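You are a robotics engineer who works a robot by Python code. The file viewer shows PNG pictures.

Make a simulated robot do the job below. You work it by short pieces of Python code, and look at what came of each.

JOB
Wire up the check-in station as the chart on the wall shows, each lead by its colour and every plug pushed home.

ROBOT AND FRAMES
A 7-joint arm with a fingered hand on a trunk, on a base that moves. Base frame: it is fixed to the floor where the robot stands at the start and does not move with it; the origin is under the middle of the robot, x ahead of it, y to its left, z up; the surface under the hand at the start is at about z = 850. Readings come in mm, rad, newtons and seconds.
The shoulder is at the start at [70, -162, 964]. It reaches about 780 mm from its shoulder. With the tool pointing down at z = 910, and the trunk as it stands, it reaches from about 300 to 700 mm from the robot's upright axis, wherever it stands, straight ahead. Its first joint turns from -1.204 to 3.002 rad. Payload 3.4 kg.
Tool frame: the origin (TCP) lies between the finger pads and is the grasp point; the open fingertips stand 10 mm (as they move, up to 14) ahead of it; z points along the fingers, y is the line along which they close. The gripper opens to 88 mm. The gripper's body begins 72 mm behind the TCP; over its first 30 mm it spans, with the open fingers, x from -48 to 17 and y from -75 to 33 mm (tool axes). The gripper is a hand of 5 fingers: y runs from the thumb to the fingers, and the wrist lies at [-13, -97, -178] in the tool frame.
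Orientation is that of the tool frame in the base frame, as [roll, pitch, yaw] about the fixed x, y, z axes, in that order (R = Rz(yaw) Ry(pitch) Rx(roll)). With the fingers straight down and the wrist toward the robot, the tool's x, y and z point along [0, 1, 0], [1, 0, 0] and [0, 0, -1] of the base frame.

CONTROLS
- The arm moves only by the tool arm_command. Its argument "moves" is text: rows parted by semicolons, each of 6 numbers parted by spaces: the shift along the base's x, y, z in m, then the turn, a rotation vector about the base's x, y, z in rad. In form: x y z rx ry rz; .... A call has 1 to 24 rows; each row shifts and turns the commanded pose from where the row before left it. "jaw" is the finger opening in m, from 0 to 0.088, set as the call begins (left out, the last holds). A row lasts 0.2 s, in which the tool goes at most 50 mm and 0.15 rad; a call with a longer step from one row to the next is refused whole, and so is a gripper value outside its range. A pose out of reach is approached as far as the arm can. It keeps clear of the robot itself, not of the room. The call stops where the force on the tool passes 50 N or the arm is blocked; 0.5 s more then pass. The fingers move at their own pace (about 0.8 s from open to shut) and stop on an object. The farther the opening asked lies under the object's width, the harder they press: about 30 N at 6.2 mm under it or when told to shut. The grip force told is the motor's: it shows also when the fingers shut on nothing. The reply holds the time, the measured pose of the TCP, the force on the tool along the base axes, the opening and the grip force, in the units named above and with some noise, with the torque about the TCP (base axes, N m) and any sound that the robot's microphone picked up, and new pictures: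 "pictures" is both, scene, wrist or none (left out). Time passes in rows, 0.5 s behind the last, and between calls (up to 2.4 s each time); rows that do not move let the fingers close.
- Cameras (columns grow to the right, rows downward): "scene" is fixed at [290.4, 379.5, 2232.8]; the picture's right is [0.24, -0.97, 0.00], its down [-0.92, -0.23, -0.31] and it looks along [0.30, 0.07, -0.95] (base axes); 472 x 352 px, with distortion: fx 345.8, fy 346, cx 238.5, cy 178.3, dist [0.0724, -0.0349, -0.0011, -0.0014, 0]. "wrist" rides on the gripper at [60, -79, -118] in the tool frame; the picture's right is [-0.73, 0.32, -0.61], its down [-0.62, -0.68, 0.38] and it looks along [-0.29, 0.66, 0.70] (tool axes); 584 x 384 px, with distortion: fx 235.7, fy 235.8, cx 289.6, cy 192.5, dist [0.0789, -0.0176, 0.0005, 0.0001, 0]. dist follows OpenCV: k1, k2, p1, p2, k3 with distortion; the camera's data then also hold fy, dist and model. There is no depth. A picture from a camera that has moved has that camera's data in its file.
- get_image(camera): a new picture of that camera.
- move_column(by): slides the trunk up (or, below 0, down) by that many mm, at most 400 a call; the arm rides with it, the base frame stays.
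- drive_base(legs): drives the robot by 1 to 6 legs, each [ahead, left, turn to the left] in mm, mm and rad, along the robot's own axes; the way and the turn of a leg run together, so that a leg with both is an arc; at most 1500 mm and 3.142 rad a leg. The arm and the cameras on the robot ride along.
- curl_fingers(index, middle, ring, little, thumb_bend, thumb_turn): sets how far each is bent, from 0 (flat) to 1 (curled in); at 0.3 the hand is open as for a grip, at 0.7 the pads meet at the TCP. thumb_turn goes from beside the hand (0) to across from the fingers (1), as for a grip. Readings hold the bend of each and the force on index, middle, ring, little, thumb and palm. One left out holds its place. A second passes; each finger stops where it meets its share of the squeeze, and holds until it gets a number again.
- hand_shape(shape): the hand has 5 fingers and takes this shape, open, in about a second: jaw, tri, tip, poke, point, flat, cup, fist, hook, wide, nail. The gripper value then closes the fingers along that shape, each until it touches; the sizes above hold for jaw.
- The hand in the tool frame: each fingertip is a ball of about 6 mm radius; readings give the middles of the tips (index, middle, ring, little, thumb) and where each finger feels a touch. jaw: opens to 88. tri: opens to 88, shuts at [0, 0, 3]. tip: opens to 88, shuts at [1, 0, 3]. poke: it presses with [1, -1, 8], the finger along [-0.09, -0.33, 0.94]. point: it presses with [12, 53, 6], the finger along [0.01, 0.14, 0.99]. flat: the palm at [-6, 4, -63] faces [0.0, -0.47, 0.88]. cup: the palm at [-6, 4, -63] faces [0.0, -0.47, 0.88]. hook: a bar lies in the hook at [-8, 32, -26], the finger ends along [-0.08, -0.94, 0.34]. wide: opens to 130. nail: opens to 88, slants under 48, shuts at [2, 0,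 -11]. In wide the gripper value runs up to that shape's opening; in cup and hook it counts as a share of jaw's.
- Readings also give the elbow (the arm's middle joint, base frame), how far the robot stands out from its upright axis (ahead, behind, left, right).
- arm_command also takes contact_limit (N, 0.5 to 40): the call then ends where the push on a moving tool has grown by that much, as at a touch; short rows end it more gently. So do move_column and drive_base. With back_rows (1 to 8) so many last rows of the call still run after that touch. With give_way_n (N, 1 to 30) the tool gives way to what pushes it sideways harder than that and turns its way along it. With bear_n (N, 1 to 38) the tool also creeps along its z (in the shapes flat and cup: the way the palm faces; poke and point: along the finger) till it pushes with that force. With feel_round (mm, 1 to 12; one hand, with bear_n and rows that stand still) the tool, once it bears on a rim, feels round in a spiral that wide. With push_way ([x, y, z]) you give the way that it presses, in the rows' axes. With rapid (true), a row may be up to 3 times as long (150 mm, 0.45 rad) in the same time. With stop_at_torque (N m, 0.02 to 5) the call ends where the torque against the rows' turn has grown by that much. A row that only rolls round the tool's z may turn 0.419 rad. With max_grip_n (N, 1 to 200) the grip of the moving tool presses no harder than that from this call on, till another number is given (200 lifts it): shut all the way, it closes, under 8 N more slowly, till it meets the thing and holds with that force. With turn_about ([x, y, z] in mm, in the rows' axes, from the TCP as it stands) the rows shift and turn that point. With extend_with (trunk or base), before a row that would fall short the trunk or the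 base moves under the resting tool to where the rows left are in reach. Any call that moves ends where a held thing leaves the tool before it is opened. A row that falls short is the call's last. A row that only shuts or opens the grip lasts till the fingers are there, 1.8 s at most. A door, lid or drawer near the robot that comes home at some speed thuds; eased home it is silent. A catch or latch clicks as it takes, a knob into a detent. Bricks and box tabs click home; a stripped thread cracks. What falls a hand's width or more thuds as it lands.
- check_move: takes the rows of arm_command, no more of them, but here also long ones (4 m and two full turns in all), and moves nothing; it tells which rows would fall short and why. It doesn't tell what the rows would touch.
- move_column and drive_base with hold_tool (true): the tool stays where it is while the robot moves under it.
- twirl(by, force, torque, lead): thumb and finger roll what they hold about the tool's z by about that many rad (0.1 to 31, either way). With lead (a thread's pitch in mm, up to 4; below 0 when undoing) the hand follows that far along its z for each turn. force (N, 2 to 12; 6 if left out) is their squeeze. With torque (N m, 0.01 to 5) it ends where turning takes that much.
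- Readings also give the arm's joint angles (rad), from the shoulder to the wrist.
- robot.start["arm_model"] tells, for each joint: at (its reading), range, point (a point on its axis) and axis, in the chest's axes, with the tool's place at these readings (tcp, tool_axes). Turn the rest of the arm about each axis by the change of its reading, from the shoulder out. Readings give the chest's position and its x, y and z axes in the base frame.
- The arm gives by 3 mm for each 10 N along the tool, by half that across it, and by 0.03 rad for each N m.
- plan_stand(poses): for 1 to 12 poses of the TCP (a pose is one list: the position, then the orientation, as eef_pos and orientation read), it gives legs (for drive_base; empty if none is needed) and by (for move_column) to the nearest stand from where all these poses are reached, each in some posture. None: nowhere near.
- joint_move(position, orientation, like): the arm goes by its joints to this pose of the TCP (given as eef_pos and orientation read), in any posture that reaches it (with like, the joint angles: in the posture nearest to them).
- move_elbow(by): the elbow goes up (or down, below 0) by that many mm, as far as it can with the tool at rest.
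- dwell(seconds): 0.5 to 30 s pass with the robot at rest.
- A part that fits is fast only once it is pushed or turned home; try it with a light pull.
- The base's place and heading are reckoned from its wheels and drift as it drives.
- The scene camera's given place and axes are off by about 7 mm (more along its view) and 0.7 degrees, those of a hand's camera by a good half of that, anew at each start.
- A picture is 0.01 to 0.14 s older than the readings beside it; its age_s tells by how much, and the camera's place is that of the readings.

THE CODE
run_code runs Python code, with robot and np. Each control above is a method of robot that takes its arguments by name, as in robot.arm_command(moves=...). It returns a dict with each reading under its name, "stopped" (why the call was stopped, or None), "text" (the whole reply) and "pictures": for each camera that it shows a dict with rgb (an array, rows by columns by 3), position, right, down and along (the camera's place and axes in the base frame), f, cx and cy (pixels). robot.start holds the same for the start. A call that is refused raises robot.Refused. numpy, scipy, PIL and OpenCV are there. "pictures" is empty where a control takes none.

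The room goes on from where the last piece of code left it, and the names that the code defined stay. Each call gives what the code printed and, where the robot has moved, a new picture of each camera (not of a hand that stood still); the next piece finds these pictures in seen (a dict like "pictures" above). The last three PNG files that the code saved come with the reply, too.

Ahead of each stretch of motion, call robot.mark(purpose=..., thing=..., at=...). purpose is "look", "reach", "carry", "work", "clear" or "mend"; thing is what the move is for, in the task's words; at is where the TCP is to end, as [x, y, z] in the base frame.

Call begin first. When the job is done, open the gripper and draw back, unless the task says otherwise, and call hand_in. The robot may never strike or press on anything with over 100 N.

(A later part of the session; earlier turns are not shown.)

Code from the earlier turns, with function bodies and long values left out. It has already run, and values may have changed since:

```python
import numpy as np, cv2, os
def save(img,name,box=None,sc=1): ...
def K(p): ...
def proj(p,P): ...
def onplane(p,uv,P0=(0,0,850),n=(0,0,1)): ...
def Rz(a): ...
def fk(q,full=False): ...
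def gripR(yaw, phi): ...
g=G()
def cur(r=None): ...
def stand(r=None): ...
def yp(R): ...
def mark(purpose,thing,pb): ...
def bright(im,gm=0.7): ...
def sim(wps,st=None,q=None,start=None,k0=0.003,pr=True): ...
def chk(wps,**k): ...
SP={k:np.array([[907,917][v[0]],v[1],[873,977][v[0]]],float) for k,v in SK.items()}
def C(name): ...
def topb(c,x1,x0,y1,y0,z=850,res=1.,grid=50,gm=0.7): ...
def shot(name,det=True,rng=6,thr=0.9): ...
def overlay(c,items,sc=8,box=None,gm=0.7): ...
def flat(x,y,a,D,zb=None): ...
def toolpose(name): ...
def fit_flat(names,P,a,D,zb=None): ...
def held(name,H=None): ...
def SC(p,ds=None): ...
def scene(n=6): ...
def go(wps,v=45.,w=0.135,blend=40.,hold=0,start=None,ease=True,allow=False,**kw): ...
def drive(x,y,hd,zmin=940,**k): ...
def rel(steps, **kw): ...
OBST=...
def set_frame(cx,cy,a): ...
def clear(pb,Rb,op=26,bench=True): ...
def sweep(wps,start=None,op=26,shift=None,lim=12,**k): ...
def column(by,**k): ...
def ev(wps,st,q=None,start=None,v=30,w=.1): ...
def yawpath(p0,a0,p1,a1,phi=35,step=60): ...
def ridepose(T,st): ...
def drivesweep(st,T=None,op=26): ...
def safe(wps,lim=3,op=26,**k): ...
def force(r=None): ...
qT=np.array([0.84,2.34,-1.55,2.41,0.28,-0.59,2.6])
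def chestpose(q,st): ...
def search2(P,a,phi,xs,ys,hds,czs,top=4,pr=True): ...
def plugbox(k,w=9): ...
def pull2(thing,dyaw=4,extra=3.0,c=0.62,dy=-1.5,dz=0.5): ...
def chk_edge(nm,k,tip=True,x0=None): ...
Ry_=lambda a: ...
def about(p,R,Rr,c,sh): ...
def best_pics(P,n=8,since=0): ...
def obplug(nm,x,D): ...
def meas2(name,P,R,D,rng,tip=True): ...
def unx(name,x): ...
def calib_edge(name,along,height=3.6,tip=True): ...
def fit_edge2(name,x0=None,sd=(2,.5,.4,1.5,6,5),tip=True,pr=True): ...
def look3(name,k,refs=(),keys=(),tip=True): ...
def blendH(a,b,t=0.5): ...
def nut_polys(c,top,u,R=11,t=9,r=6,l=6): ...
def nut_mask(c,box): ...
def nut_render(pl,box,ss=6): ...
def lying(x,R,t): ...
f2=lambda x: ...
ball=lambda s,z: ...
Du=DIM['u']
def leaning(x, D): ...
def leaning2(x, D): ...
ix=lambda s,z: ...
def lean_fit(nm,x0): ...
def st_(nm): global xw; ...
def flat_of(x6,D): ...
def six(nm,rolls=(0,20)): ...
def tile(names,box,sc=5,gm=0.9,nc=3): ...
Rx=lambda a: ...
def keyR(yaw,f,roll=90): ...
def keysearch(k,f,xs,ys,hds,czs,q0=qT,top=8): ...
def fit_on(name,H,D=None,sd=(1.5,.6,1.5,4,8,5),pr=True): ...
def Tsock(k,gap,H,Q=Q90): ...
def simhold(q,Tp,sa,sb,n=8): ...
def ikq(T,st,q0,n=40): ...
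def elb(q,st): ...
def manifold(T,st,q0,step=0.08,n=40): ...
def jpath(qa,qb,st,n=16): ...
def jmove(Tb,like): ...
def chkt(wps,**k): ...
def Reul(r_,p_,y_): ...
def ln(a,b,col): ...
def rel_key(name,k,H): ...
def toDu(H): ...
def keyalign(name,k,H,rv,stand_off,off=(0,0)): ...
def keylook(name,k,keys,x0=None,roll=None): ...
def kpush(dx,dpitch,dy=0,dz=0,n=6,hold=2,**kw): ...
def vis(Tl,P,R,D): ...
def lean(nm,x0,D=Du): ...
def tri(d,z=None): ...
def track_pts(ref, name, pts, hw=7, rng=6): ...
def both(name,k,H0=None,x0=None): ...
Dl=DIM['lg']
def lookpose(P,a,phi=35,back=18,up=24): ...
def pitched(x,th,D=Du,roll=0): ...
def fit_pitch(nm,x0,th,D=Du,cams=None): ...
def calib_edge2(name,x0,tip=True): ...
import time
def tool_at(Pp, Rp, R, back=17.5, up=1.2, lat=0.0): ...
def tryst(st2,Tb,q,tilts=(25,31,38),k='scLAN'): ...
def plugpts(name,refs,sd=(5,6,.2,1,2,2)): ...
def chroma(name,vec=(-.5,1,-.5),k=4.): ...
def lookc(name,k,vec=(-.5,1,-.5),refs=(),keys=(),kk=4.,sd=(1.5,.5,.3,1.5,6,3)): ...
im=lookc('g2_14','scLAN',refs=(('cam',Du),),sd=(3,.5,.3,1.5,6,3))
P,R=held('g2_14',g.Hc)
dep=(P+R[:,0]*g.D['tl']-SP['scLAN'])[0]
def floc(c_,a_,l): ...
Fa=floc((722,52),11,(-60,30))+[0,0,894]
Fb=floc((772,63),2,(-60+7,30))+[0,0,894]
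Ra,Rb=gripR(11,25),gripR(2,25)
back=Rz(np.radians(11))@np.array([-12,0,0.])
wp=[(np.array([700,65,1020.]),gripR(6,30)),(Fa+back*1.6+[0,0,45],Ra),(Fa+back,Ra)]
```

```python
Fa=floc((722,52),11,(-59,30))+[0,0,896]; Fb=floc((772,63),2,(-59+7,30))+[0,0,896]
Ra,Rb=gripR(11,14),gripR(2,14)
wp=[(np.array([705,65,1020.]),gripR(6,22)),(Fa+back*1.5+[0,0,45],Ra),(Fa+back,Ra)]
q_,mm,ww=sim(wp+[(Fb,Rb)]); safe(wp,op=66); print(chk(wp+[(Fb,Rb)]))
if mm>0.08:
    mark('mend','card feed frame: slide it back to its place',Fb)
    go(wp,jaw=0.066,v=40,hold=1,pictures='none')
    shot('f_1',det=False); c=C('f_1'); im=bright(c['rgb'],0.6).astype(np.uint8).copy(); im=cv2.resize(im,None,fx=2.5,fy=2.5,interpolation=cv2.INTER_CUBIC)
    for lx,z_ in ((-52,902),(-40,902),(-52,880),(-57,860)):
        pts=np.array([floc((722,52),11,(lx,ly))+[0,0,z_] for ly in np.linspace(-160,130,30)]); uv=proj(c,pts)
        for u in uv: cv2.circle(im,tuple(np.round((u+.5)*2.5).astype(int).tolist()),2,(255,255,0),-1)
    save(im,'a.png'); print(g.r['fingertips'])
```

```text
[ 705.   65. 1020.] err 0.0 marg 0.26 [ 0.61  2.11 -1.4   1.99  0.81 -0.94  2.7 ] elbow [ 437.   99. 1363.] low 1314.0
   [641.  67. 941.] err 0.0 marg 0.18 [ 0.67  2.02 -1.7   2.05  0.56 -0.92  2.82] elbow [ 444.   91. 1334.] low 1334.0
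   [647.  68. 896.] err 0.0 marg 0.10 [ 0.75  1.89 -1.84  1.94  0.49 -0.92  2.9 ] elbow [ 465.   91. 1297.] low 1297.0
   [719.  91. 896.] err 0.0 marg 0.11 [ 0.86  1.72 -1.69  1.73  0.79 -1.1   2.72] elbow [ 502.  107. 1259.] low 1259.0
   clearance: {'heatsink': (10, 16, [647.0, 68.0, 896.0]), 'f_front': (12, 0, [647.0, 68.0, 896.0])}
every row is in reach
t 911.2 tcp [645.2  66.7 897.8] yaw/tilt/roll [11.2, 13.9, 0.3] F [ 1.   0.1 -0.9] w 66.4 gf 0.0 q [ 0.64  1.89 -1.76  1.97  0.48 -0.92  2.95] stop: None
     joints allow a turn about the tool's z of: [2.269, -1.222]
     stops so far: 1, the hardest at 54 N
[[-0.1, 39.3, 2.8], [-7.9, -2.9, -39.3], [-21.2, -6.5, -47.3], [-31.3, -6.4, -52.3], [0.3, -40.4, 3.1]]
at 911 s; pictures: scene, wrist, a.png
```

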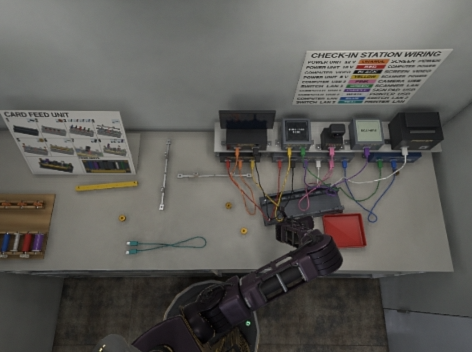

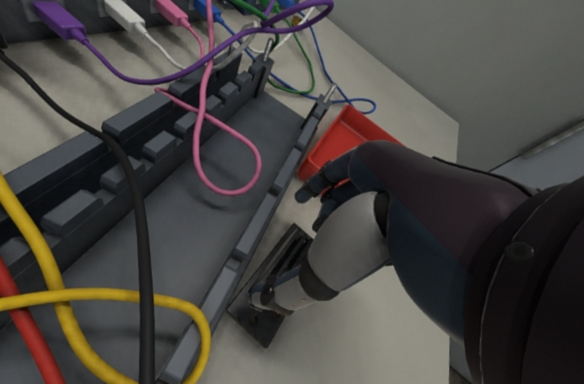

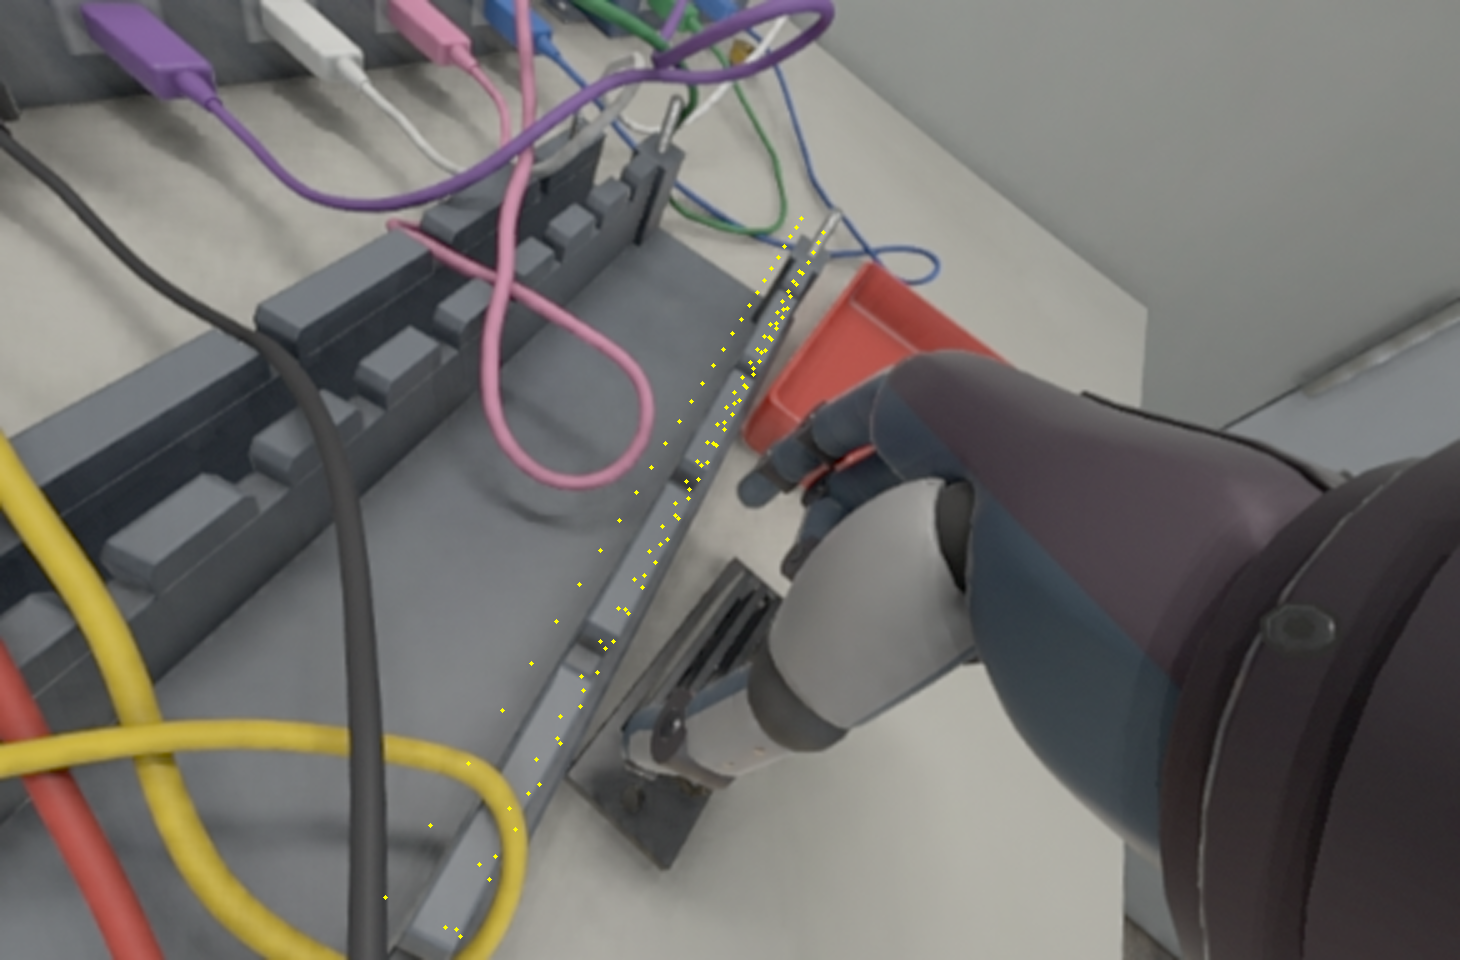

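```python
c=C('f_1')
for nm_,uv in (('notch a',(598,632)),('notch a2',(580,668)),('notch b',(690,468)),('wall end',(435,945)),('outer edge',(560,745))):
    print(nm_,[onplane(c,np.array(uv)/2.5-.5,z).round(1).tolist() for z in (890,900)])
p_,Rt=toolpose('f_1'); ft=np.array(g.r['fingertips']); print((p_+Rt@ft[0]).round(1),(p_+Rt@ft[4]).round(1))
save(np.hstack([topb(C('f_1'),720,620,200,-60,z=895,res=0.35,grid=20),topb(C('g2_5'),720,620,200,-60,z=895,res=0.35,grid=20)]),'a.png')
save(np.hstack([topb(C('g2_15'),720,620,200,-60,z=895,res=0.35,grid=20),topb(C('g2_6'),720,620,200,-60,z=895,res=0.35,grid=20)]),'b.png')
```

```text
notch a [[[663.1, 94.2, 890.0]], [[662.9, 98.5, 900.0]]]
notch a2 [[[661.0, 103.3, 890.0]], [[660.9, 107.0, 900.0]]]
notch b [[[673.9, 35.4, 890.0]], [[673.0, 44.0, 900.0]]]
wall end [[[650.3, 152.8, 890.0]], [[651.0, 152.8, 900.0]]]
outer edge [[[653.9, 118.0, 890.0]], [[654.4, 120.6, 900.0]]]
[654.   28.5 894.4] [638.9 106.8 894.7]
at 911 s; pictures: a.png, b.png
```

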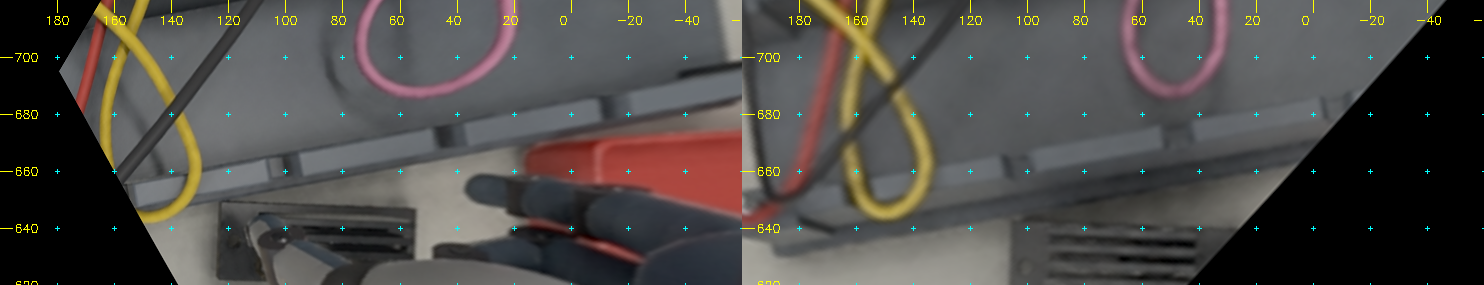

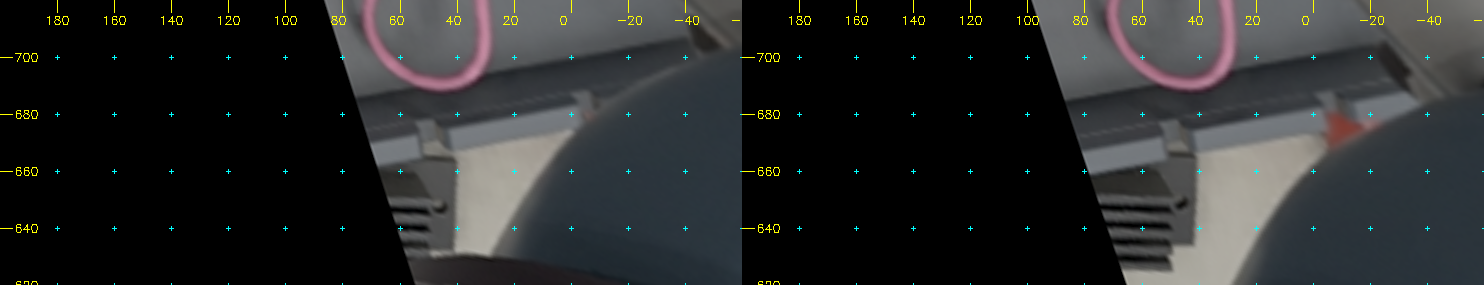

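```python
Fa=floc((722,52),11,(-59,35))+[0,0,892.5]; Fb=floc((770,62),2,(-59+6,35))+[0,0,892.5]
W=[(Fa+back*0.45,Ra),(Fa,Ra),(Fb,Rb)]
mark('mend','card feed frame: slide it back to its place',Fb)
r=go(W,v=6,blend=2,ease=False,contact_limit=28,allow=True,pictures='none')
print(r['finger forces'],r['fingertips'][0],r['fingertips'][4],r['touch'])
shot('f_2',det=False); sc=scene(6)
save(topb(sc,950,540,330,-330,res=0.55,z=897),'b.png'); save(topb(C('f_2'),900,660,240,-120,z=897,res=0.35,grid=20),'a.png')
```

```text
t 915.0 tcp [710.6  95.  892. ] yaw/tilt/roll [1.9, 13.5, -0.3] F [-14.2   1.4   0.3] w 58.1 gf 1.0 q [ 0.71  1.71 -1.57  1.77  0.78 -1.12  2.78] stop: None
     touch: [[0.5, 34.0, 5.3], -, -, -, [-1.1, -34.4, 2.9]]
     joints allow a turn about the tool's z of: [1.047, -1.571]
     stops so far: 1, the hardest at 54 N
[11.2, 0.0, 0.0, 0.0, 3.9, 0.0] [-2.9, 32.8, 2.8] [-4.9, -34.0, 2.4] [[0.5, 34.0, 5.3], None, None, None, [-1.1, -34.4, 2.9]]
at 915 s; pictures: scene, wrist, b.png, a.png
```

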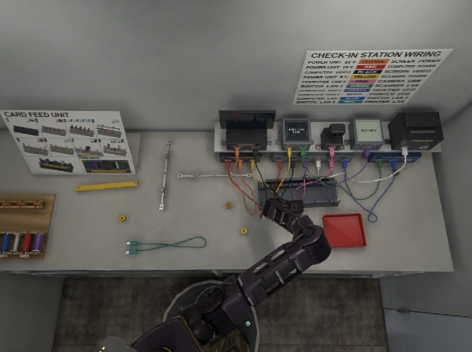

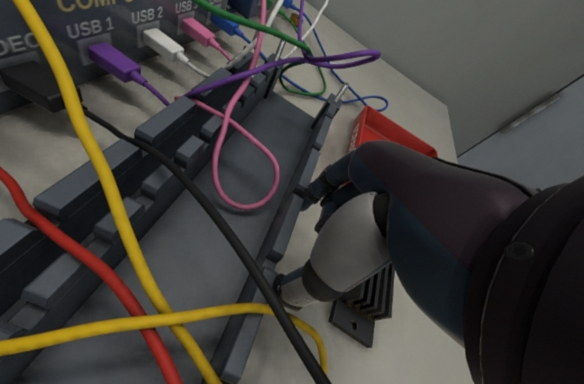

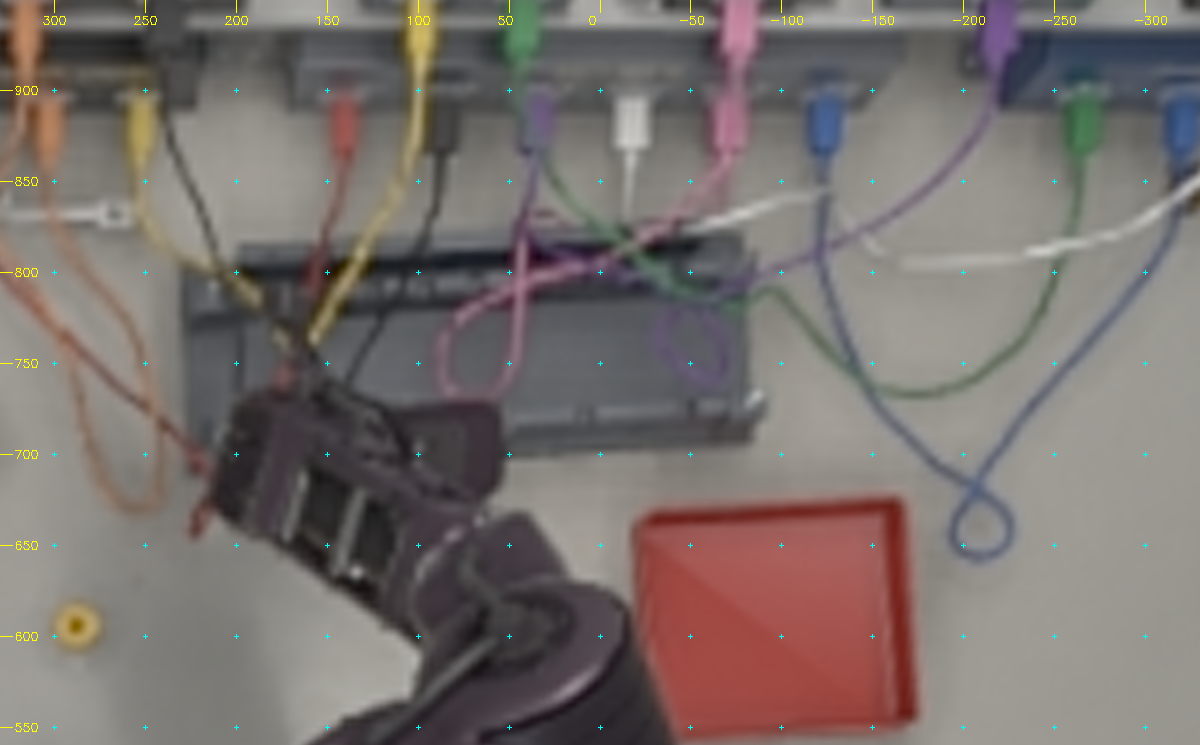

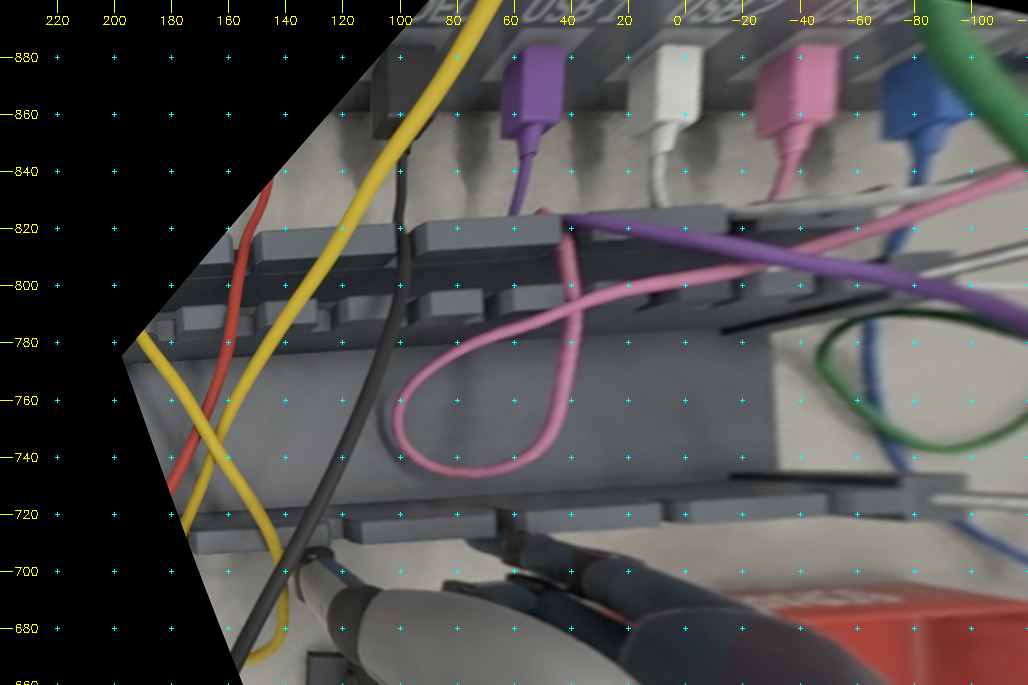

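```python
s0=SC(robot.start['pictures']['scene']['rgb']) if not isinstance(robot.start['pictures']['scene'],dict) else None
try:
    s0=SC(robot.start['pictures']['scene']['rgb'].astype(float))
except Exception as e:
    print(e); s0=dict(sc); s0['rgb']=robot.start['pictures']['scene']['rgb'].astype(float)
save(np.vstack([topb(s0,900,540,300,-260,res=0.6,z=890),topb(sc,900,540,300,-260,res=0.6,z=890)]),'a.png')
```

```text
only integers, slices (`:`), ellipsis (`...`), numpy.newaxis (`None`) and integer or boolean arrays are valid indices
at 915 s; pictures: a.png
```

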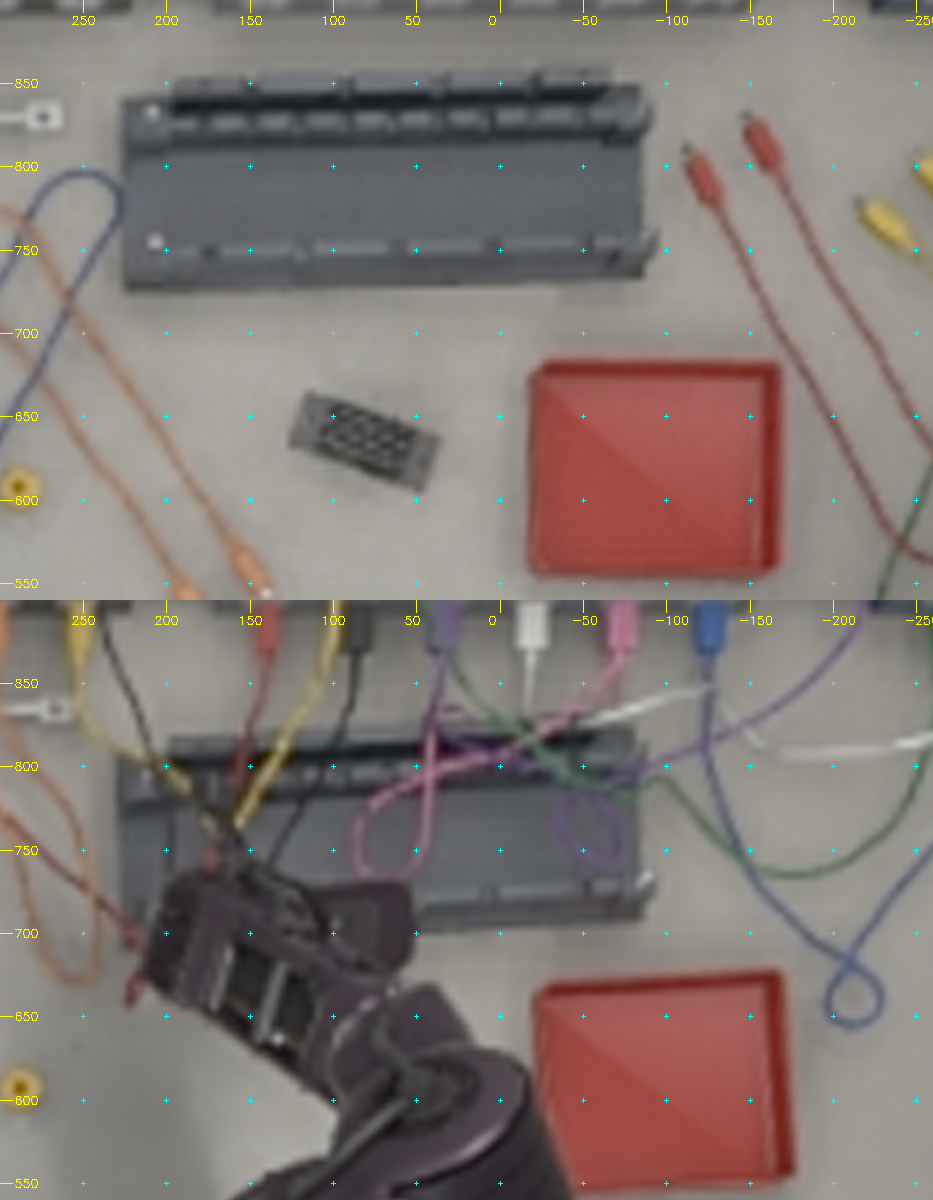

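```python
set_frame(766.5,64,3.1)
save(topb(sc,680,450,800,260,res=0.4,z=855,grid=50),'a.png')
t0=time.time()
Pt=(531,735)
res=search2(Pt,90,32,(20,80,140,185),(760,820,880,940),(20,30,40),(1200,1300,1400),top=16); print(time.time()-t0)
```

```text
(531, 735) 90 45
     (0.31, (20, 820, 40, 1200), array([ 1.37,  1.84, -2.23,  2.04, -0.35, -0.32,  2.61]), 461)
     (0.31, (20, 940, 30, 1200), array([ 1.47,  1.84, -2.25,  1.78,  0.05,  0.06,  2.09]), 540)
     (0.29, (20, 940, 20, 1200), array([ 0.39,  1.59, -1.15,  1.77,  0.18,  0.01,  2.02]), 518)
     (0.27, (20, 880, 20, 1300), array([ 0.41,  1.27, -1.25,  1.6 , -0.57, -0.13,  2.64]), 448)
     (0.27, (20, 940, 40, 1200), array([ 1.52,  2.09, -2.3 ,  1.76, -0.08,  0.14,  2.18]), 560)
     (0.25, (20, 880, 40, 1200), array([ 1.52,  2.01, -2.31,  1.92, -0.17, -0.08,  2.31]), 506)
     (0.23, (20, 880, 30, 1200), array([ 1.37,  1.73, -2.17,  1.93, -0.29, -0.16,  2.5 ]), 484)
     (0.23, (80, 940, 30, 1200), array([ 1.5 ,  2.01, -2.31,  1.96, -0.16,  0.01,  2.18]), 528)
     (0.22, (20, 760, 40, 1200), array([ 0.88,  1.66, -1.77,  2.12, -0.29, -0.54,  2.67]), 403)
     (0.21, (80, 940, 20, 1200), array([ 1.43,  1.75, -2.24,  1.97, -0.17, -0.06,  2.25]), 510)
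     (0.21, (80, 940, 40, 1200), array([ 1.51,  2.26, -2.33,  1.93, -0.21,  0.1 ,  2.18]), 551)
     (0.2, (20, 820, 20, 1300), array([ 0.59,  1.18, -1.43,  1.68, -0.24, -0.3 ,  2.36]), 389)
     (0.2, (20, 880, 20, 1200), array([-0.05,  1.46, -0.59,  1.9 ,  0.6 , -0.25,  1.55]), 457)
     (0.19, (20, 760, 20, 1400), array([ 0.58,  0.83, -1.55,  1.27, -0.69, -0.32,  2.81]), 337)
     (0.19, (80, 880, 40, 1200), array([ 1.52,  2.17, -2.38,  2.1 , -0.29, -0.14,  2.3 ]), 495)
     (0.17, (20, 760, 30, 1300), array([ 0.7 ,  1.24, -1.66,  1.78, -0.44, -0.52,  2.72]), 363)
8.118582248687744
at 915 s; pictures: a.png
```

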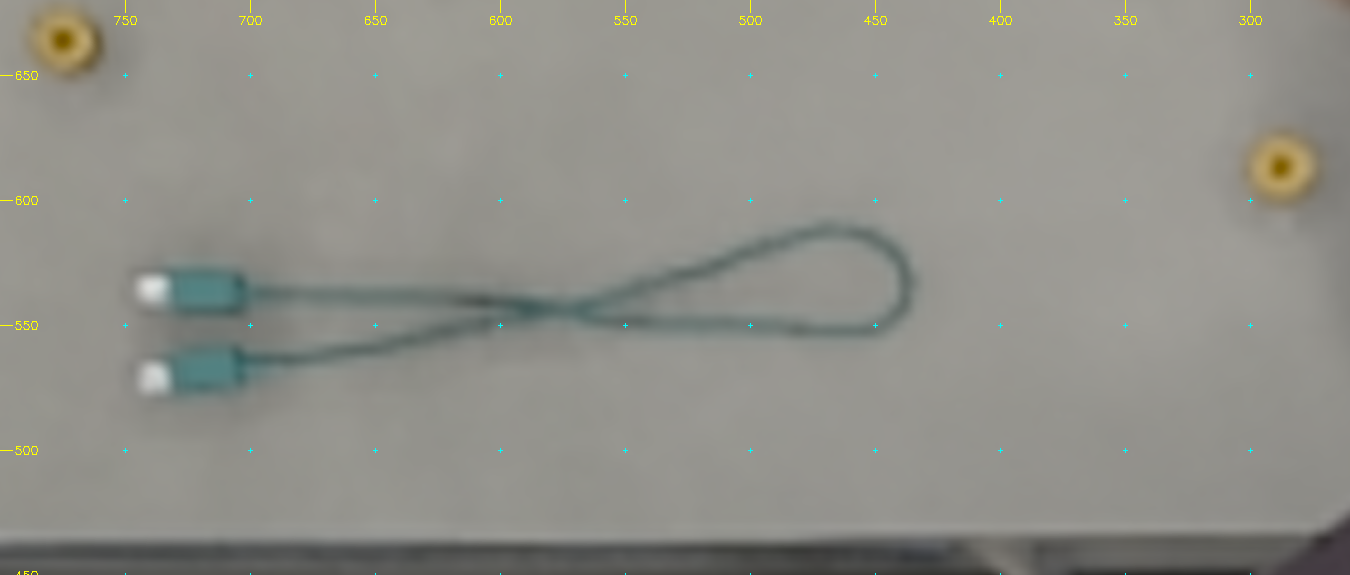

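```python
for k in ('LAN3','prLAN'):
  for tilt in (16,22,28,35,42):
    d=clear(SP[k]+[-20,0,2],gripR(-3,tilt),14); print(k,tilt,{a:(round(float(v[0])),int(v[1])) for a,v in d.items() if v[0]<25})
Pt=(531,732); G,Lk=lookpose(Pt,92,phi=36,up=26)
for st in [(20,820,40,1200),(20,780,40,1200),(50,820,38,1200),(20,850,36,1200),(0,820,36,1200),(20,820,36,1200)]:
    s=chestpose(qT,st); out=[]
    w=[(Lk[0]+[0,-20,100],gripR(80,36)),Lk,G,(G[0]+[0,0,60],G[1])]
    for yy,aa,tt in ((st[1]-330,10,40),(st[1]-400,10,40),(st[1]-400,30,40),(st[1]-400,60,40)):
        w2=w+[(np.array([560,(700+yy)/2,1090.]),gripR((92+aa)/2,38)),(np.array([585,yy,1200.]),gripR(aa,tt))]
        o=ev(w2,st,q=qT,start=s); el=fk(o[-1][3],True)[2][3]@Rz(np.radians(st[2])).T+[st[0],st[1],st[3]]
        out.append('e%.0f m%.2f/%.2f el%d'%(max(a[0] for a in o),min(a[1] for a in o[1:4]),min(a[1] for a in o[4:]),el[1]-yy))
    print(st,out)
```

```text
LAN3 16 {'switch': (12, 16), 'shelf': (23, 4), 'printer': (-14, 27), 'nut1': (17, 16), 'p_LAN2': (22, 17), 'p_prUSB': (5, 24)}
LAN3 22 {'switch': (12, 16), 'printer': (0, 27), 'nut1': (17, 16), 'p_LAN2': (22, 17), 'p_prUSB': (15, 24)}
LAN3 28 {'switch': (11, 16), 'printer': (15, 27), 'nut1': (17, 16), 'p_LAN2': (22, 17), 'p_prUSB': (25, 20)}
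LAN3 35 {'switch': (11, 16), 'nut1': (18, 16), 'p_LAN2': (20, 18)}
LAN3 42 {'switch': (11, 16), 'nut1': (17, 17), 'p_LAN2': (17, 18)}
prLAN 16 {'shelf': (16, 16), 'printer': (12, 16)}
prLAN 22 {'shelf': (16, 16), 'printer': (12, 16)}
prLAN 28 {'shelf': (16, 16), 'printer': (11, 16)}
prLAN 35 {'shelf': (16, 16), 'printer': (11, 16)}
prLAN 42 {'shelf': (16, 16), 'printer': (11, 16)}
(20, 820, 40, 1200) ['e33 m0.16/0.00 el41', 'e82 m0.16/0.00 el157', 'e47 m0.16/0.00 el134', 'e0 m0.16/0.09 el81']
(20, 780, 40, 1200) ['e5 m0.13/0.00 el28', 'e58 m0.13/0.00 el133', 'e48 m0.13/0.00 el136', 'e0 m0.13/0.07 el87']
(50, 820, 38, 1200) ['e40 m0.11/0.00 el18', 'e96 m0.11/0.00 el126', 'e77 m0.11/0.00 el117', 'e0 m0.11/0.03 el77']
(20, 850, 36, 1200) ['e17 m0.15/0.00 el42', 'e71 m0.15/0.00 el144', 'e40 m0.15/0.00 el128', 'e0 m0.15/0.13 el74']
(0, 820, 36, 1200) ['e0 m0.21/0.05 el34', 'e45 m0.21/0.00 el148', 'e23 m0.21/0.00 el140', 'e0 m0.21/0.16 el81']
(20, 820, 36, 1200) ['e1 m0.20/0.00 el36', 'e56 m0.20/0.00 el135', 'e40 m0.20/0.00 el129', 'e0 m0.20/0.12 el78']
at 915 s; pictures: none, as the robot has not moved
```

```python
t0=time.time(); res=[]
G,Lk=lookpose(Pt,92,phi=38,up=26)
print({a:(round(float(v[0])),int(v[1])) for a,v in clear(*G,22).items() if v[0]<40})
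for x in (-20,10,40):
  for y in (780,840,900):
    for hd in (30,36,42):
        st=(x,y,hd,1250); s=chestpose(qT,st)
        w=[(Lk[0]+[0,-20,100],gripR(80,36)),Lk,G,(G[0]+[0,0,60],G[1])]
        o=ev(w,st,q=qT,start=s)
        if len(o)<4 or max(a[0] for a in o)>2: continue
        m1=min(a[1] for a in o[1:]); q1=o[-1][3]
        for dy,aa,tt in ((-340,15,40),(-340,15,55),(-280,15,45),(-340,35,45)):
            yy=y+dy; w2=[(np.array([565,(700+yy)/2,1080.]),gripR((92+aa)/2,38)),(np.array([595,yy,1190.]),gripR(aa,tt))]
            o2=ev(w2,st,q=q1,start=w[-1]); el=fk(o2[-1][3],True)[2][3]@Rz(np.radians(st[2])).T+[st[0],st[1],st[3]]
            if len(o2)==2 and max(a[0] for a in o2)<2: res.append((round(float(min(m1,min(a[1] for a in o2))),2),round(float(m1),2),st,dy,aa,tt,int(el[1]-yy),o2[-1][3].round(2).tolist()))
res.sort(key=lambda a:-a[0])
for r_ in res[:22]: print(r_)
print(time.time()-t0)
```

```text
{}
(0.24, 0.24, (-20, 780, 30, 1250), -340, 15, 55, -61, [1.08, 2.01, -1.17, 2.02, 0.64, -1.05, 2.61])
(0.24, 0.24, (-20, 780, 30, 1250), -340, 35, 45, -47, [0.78, 2.14, -1.03, 1.85, 1.08, -0.57, 2.08])
(0.2, 0.24, (-20, 780, 30, 1250), -340, 15, 40, -51, [0.9, 1.95, -0.9, 1.9, 0.92, -1.22, 2.29])
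(0.06, 0.06, (10, 780, 30, 1250), -340, 15, 40, -44, [0.75, 2.12, -0.89, 2.02, 0.96, -1.09, 2.43])
(0.06, 0.06, (10, 780, 30, 1250), -340, 15, 55, -60, [1.0, 2.12, -1.17, 2.13, 0.62, -1.01, 2.72])
(0.06, 0.06, (10, 780, 30, 1250), -340, 35, 45, -22, [0.58, 2.31, -1.07, 1.96, 0.91, -0.37, 2.4])
(0.04, 0.06, (10, 780, 30, 1250), -280, 15, 45, -113, [0.94, 1.95, -0.91, 2.18, 0.82, -1.37, 2.55])
(0.0, 0.24, (-20, 780, 30, 1250), -280, 15, 45, -108, [1.07, 1.82, -0.97, 2.06, 0.78, -1.41, 2.44])
(0.0, 0.0, (40, 780, 30, 1250), -340, 15, 40, -37, [0.72, 2.25, -0.94, 2.13, 0.96, -1.01, 2.52])
(0.0, 0.0, (40, 780, 30, 1250), -340, 15, 55, -60, [1.03, 2.22, -1.21, 2.24, 0.6, -1.0, 2.76])
(0.0, 0.0, (40, 780, 30, 1250), -280, 15, 45, -115, [0.93, 2.05, -0.93, 2.29, 0.83, -1.34, 2.62])
(0.0, 0.0, (40, 780, 30, 1250), -340, 35, 45, -14, [0.59, 2.41, -1.14, 2.06, 0.75, -0.33, 2.57])
1.8144824504852295
at 915 s; pictures: none, as the robot has not moved
```

```python
t0=time.time(); res=[]
for x in (-10,20,50):
  for y in (780,830,880):
    for hd in (32,38,44):
      for cz in (1190,1230):
        st=(x,y,hd,cz); s=chestpose(qT,st)
        w=yawpath(s[0],yp(s[1])[0],Lk[0]+[0,-10,90],92,phi=38,step=40)+[Lk,G,(G[0]+[0,0,60],G[1])]
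        o=ev(w,st,q=qT,start=s)
        if len(o)<len(w) or max(a[0] for a in o)>2: continue
        m1=min(a[1] for a in o[1:]); q1=o[-1][3]
        if m1<0.12: continue
        for dy in (-340,-390):
          for aa in (15,35):
            for zr in (-190,-120):
              yy=y+dy; w2=[(np.array([565,(700+yy)/2,(930+cz+zr)/2+20.]),gripR((92+aa)/2,38)),(np.array([595,yy,cz+zr]),gripR(aa,42))]
              o2=ev(w2,st,q=q1,start=w[-1]); el=fk(o2[-1][3],True)[2][3]@Rz(np.radians(st[2])).T+[st[0],st[1],st[3]]
              if len(o2)==2 and max(a[0] for a in o2)<2: res.append((round(float(min(m1,min(a[1] for a in o2))),2),round(float(m1),2),st,dy,aa,zr,int(el[1]-yy),o2[-1][3].round(2).tolist()))
res.sort(key=lambda a:-a[0])
for r_ in res[:30]: print(r_)
print(time.time()-t0)
```

```text
(0.25, 0.25, (-10, 880, 44, 1190), -340, 15, -190, -21, [1.16, 2.2, -1.7, 1.95, 0.5, -0.89, 2.74])
(0.25, 0.25, (-10, 880, 44, 1190), -340, 35, -190, -20, [1.07, 2.26, -1.74, 1.83, 0.39, -0.39, 2.64])
(0.25, 0.25, (-10, 880, 44, 1190), -390, 15, -190, 29, [1.11, 2.23, -1.73, 1.81, 0.52, -0.69, 2.72])
(0.25, 0.25, (-10, 880, 44, 1190), -390, 35, -190, 30, [1.05, 2.26, -1.8, 1.65, 0.4, -0.2, 2.64])
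(0.24, 0.24, (-10, 880, 38, 1190), -340, 15, -190, -36, [1.12, 2.07, -1.6, 1.96, 0.51, -0.96, 2.73])
(0.24, 0.24, (-10, 880, 38, 1190), -340, 15, -120, -17, [0.77, 2.2, -1.25, 1.99, 0.73, -0.87, 2.71])
(0.24, 0.24, (-10, 880, 38, 1190), -340, 35, -190, -36, [1.02, 2.14, -1.63, 1.86, 0.43, -0.45, 2.61])
(0.24, 0.24, (-10, 880, 38, 1190), -340, 35, -120, -6, [0.65, 2.29, -1.35, 1.88, 0.58, -0.33, 2.68])
(0.24, 0.24, (-10, 880, 38, 1190), -390, 15, -190, 12, [1.08, 2.11, -1.63, 1.83, 0.53, -0.76, 2.69])
(0.24, 0.24, (-10, 880, 38, 1190), -390, 15, -120, 37, [0.7, 2.24, -1.33, 1.85, 0.74, -0.66, 2.7])
(0.24, 0.24, (-10, 880, 38, 1190), -390, 35, -190, 14, [0.98, 2.15, -1.68, 1.69, 0.44, -0.26, 2.6])
(0.24, 0.24, (-10, 880, 38, 1190), -390, 35, -120, 44, [0.62, 2.28, -1.44, 1.71, 0.55, -0.13, 2.7])
(0.23, 0.23, (20, 780, 38, 1190), -340, 15, -190, -43, [1.18, 2.15, -1.67, 2.07, 0.47, -0.99, 2.74])
(0.23, 0.23, (20, 780, 38, 1190), -340, 15, -120, -31, [0.96, 2.26, -1.36, 2.1, 0.7, -0.95, 2.65])
(0.23, 0.23, (20, 780, 38, 1190), -340, 35, -190, -42, [1.09, 2.23, -1.7, 1.96, 0.39, -0.48, 2.6])
(0.23, 0.23, (20, 780, 38, 1190), -390, 15, -190, 6, [1.14, 2.2, -1.69, 1.93, 0.48, -0.79, 2.7])
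(0.23, 0.23, (20, 780, 38, 1190), -390, 15, -120, 23, [0.88, 2.31, -1.42, 1.96, 0.72, -0.73, 2.63])
(0.23, 0.23, (20, 780, 38, 1190), -390, 35, -190, 9, [1.05, 2.24, -1.74, 1.79, 0.39, -0.28, 2.59])
(0.23, 0.23, (20, 880, 38, 1190), -340, 15, -190, -43, [1.18, 2.15, -1.67, 2.07, 0.47, -0.99, 2.74])
(0.23, 0.23, (20, 880, 38, 1190), -340, 15, -120, -23, [0.85, 2.27, -1.33, 2.1, 0.69, -0.9, 2.73])
(0.23, 0.23, (20, 880, 38, 1190), -340, 35, -190, -41, [1.08, 2.23, -1.7, 1.96, 0.38, -0.48, 2.61])
(0.23, 0.23, (20, 880, 38, 1190), -390, 15, -190, 6, [1.14, 2.2, -1.69, 1.93, 0.48, -0.79, 2.7])
(0.23, 0.23, (20, 880, 38, 1190), -390, 15, -120, 31, [0.79, 2.32, -1.4, 1.96, 0.69, -0.68, 2.71])
(0.23, 0.23, (20, 880, 38, 1190), -390, 35, -190, 9, [1.05, 2.24, -1.74, 1.79, 0.38, -0.28, 2.6])
(0.22, 0.25, (-10, 880, 44, 1190), -340, 15, -120, 2, [0.81, 2.32, -1.4, 1.98, 0.71, -0.79, 2.75])
(0.22, 0.23, (20, 780, 38, 1190), -340, 35, -120, -19, [0.82, 2.35, -1.44, 1.99, 0.63, -0.39, 2.54])
(0.22, 0.22, (50, 880, 38, 1190), -340, 15, -190, -47, [1.23, 2.23, -1.72, 2.17, 0.42, -1.0, 2.75])
(0.22, 0.22, (50, 880, 38, 1190), -340, 35, -190, -44, [1.13, 2.31, -1.75, 2.05, 0.32, -0.49, 2.62])
(0.22, 0.22, (50, 880, 38, 1190), -390, 15, -190, 3, [1.17, 2.28, -1.74, 2.03, 0.43, -0.8, 2.72])
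(0.22, 0.22, (50, 880, 38, 1190), -390, 35, -190, 6, [1.1, 2.33, -1.79, 1.88, 0.33, -0.29, 2.61])
12.222318887710571
at 915 s; pictures: none, as the robot has not moved
```

```python
p1,R1=cur(); stp=(20,790,38,1190)
Tb=ridepose((np.array([565,610,1065.]),gripR(62,34)),stp); print(Tb[0].round(),yp(Tb[1]))
W=[(p1+[-16,-6,4],R1),(p1+[-24,-8,70],R1),((p1+Tb[0])/2+[-15,-20,55],gripR(28,24)),Tb]
sim(W); print(chk(W)); sweep(W[1:],start=W[0],op=60)
mark('clear','card feed frame',W[1][0])
go(W[:2],v=25,blend=10,pictures='none')
print(g.r['finger forces'])
mark('reach','teal lead, first plug',G[0])
go(W[2:],jaw=0.024,pictures='none')
column(1190-stand()[3])
st=(20,790,38,stand()[3]); d=drivesweep(st); assert d>30
drive(*st[:3])
sc=scene(8); PICS_sc=sc; shot('t_0',det=False)
save(topb(sc,950,450,820,-330,res=0.8,z=870),'a.png')
```

```text
[ 723.  252. 1065.] (np.float64(58.7), np.float64(34.0), np.float64(-0.0))
   [695.  89. 896.] err 0.0 marg 0.20 [ 0.7   1.76 -1.61  1.81  0.76 -1.08  2.81] elbow [ 497.  105. 1272.] low 1262.0
   [687.  87. 962.] err 0.0 marg 0.20 [ 0.74  1.94 -1.5   1.96  0.85 -1.16  2.68] elbow [ 463.   93. 1313.] low 1272.0
   [ 702.  154. 1034.] err 0.0 marg 0.26 [ 0.78  2.15 -1.44  2.24  0.6  -0.93  2.57] elbow [ 412.   88. 1356.] low 1314.0
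   [ 723.  252. 1065.] err 0.0 marg 0.24 [ 0.83  2.16 -1.41  2.26  0.45 -0.52  2.39] elbow [ 405.   85. 1353.] low 1353.0
every row is in reach
   clearance: {'f_front': (11, 16, [695.0, 89.0, 896.0])}
t 916.6 tcp [694.6  87.4 962.3] yaw/tilt/roll [2.1, 14.0, -0.2] F [ 0.4 -0.3 -0.1] w 67.6 gf 0.1 q [ 0.73  1.92 -1.48  1.97  0.84 -1.18  2.7 ] stop: None
     joints allow a turn about the tool's z of: [0.873, -6.283]
     stops so far: 1, the hardest at 54 N
Traceback (most recent call last):
  File "code581", line 6, in <module>
    go(W[:2],v=25,blend=10,pictures='none')
    ~~^^^^^^^^^^^^^^^^^^^^^^^^^^^^^^^^^^^^^
  File "code64", line 11, in go
    if e>8 and not allow: raise Stop('arm %.0f mm off'%e)
                          ^^^^^^^^^^^^^^^^^^^^^^^^^^^^^^^
Stop: arm 8 mm off
at 917 s; pictures: scene, wrist
```

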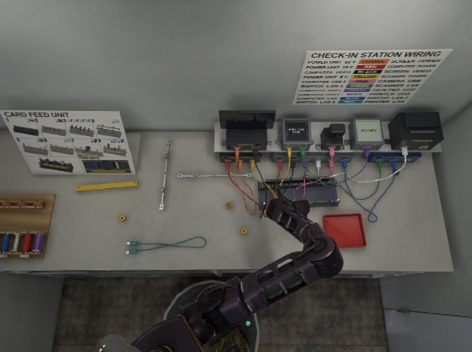

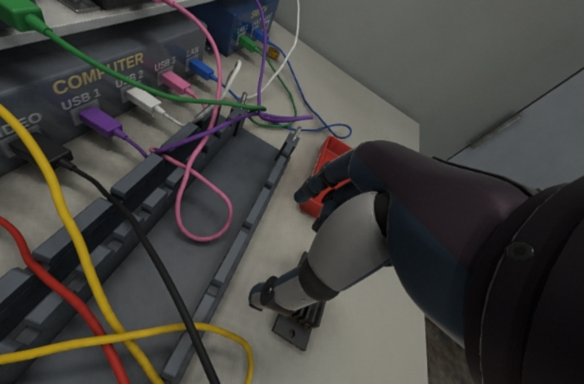

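```python
mark('reach','teal lead, first plug',G[0])
go(W[2:],jaw=0.024,pictures='none')
column(1190-stand()[3])
st=(20,790,38,stand()[3]); d=drivesweep(st); assert d>30
drive(*st[:3])
sc=scene(8); PICS_sc=sc; shot('t_0',det=False)
save(topb(sc,950,450,820,-330,res=0.8,z=870),'a.png')
```

```text
t 919.5 tcp [ 721.7  251.3 1064.9] yaw/tilt/roll [58.5, 34.1, 0.0] F [ 0.6 -0.3 -0.2] w 22.3 gf 0.0 q [ 0.87  2.16 -1.42  2.29  0.45 -0.56  2.38] stop: None
     joints allow a turn about the tool's z of: [2.618, -2.443]
     stops so far: 1, the hardest at 54 N
t 920.9 tcp [ 721.8  252.1 1004.3] yaw/tilt/roll [58.5, 34.1, 0.0] F [-0.3 -0.6 -0.1] w 22.3 gf 0.0 q [ 0.86  2.16 -1.42  2.29  0.44 -0.56  2.39] stop: None
     stops so far: 1, the hardest at 54 N
   drive: clearance (86, 'f_pinFL', 0, [722.0, 252.0, 1004.0]) base x max 189 hand [[722.0, 252.0, 1004.0], [639.0, 446.0, 1004.0], [564.0, 610.0, 1004.0]]
t 923.3 tcp [ 566.5  607.  1002.5] yaw/tilt/roll [61.7, 34.3, 0.1] F [0.3 0.1 0.9] w 22.3 gf 0.0 q [ 0.87  2.16 -1.42  2.29  0.44 -0.55  2.39] stop: None
     stops so far: 1, the hardest at 54 N
   stand [  19.9  785.4   37.9 1190.5]
at 923 s; pictures: scene, wrist, a.png
```

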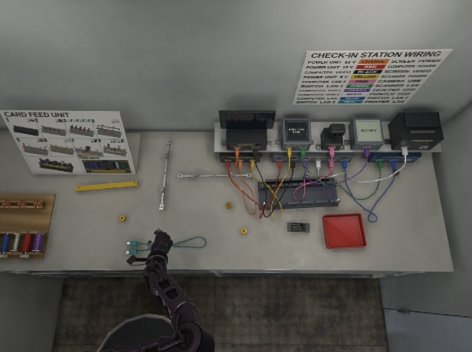

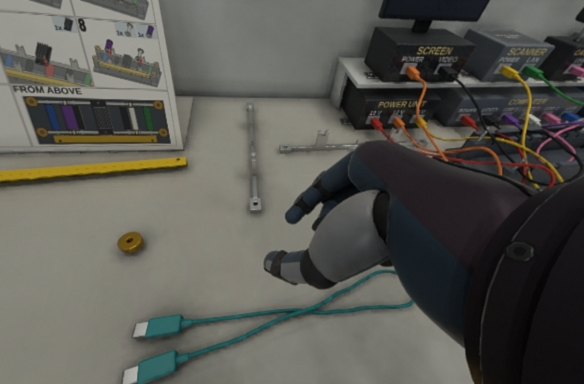

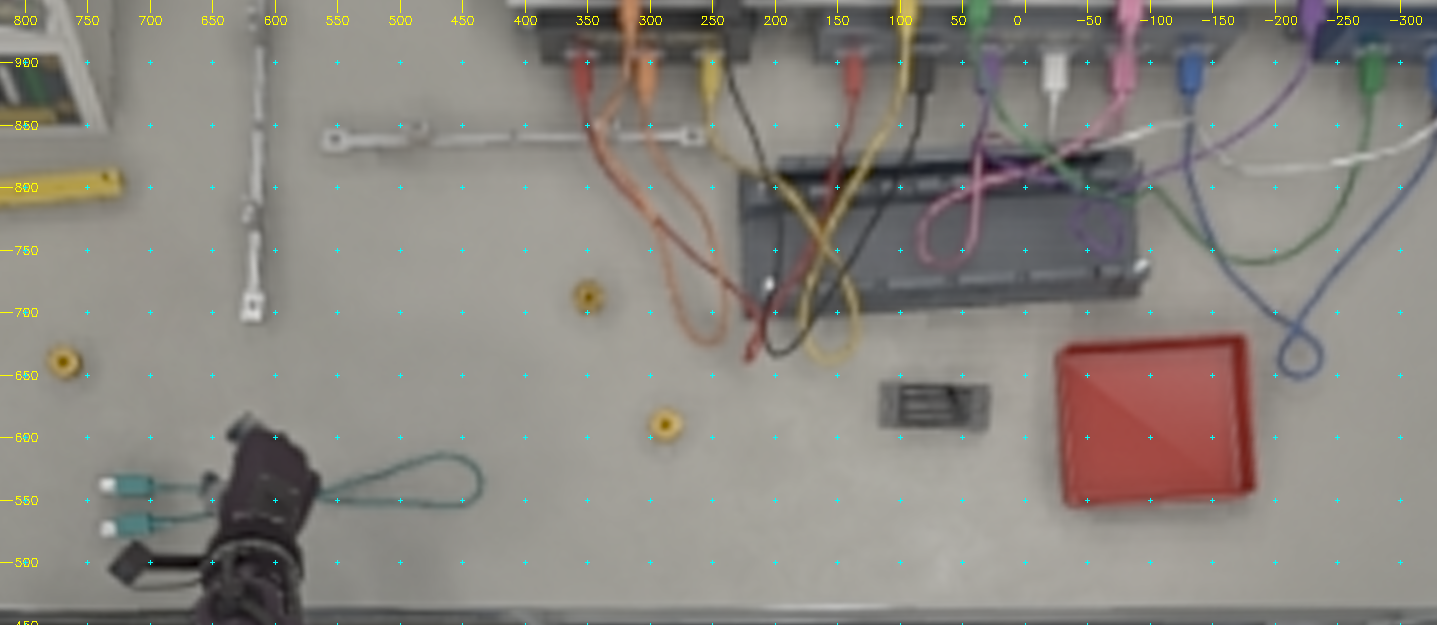

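```python
c=C('t_0')
x1,e1=fit_flat(['t_0'],(531,732),95,Dl); x2_,e2=fit_flat(['t_0'],(564.5,732),88,Dl); print(x1.round(1),e1,x2_.round(1),e2)
box=(110,270,380,384); save(overlay(c,[flat(*x1,Dl)+(Dl,),flat(*x2_,Dl)+(Dl,)],box=box,sc=6),'a.png')
```

```text
[531.9 731.8  98.5] 0.5141047928112433 [566.  732.3  89.3] 0.4749244121952642
at 923 s; pictures: a.png
```

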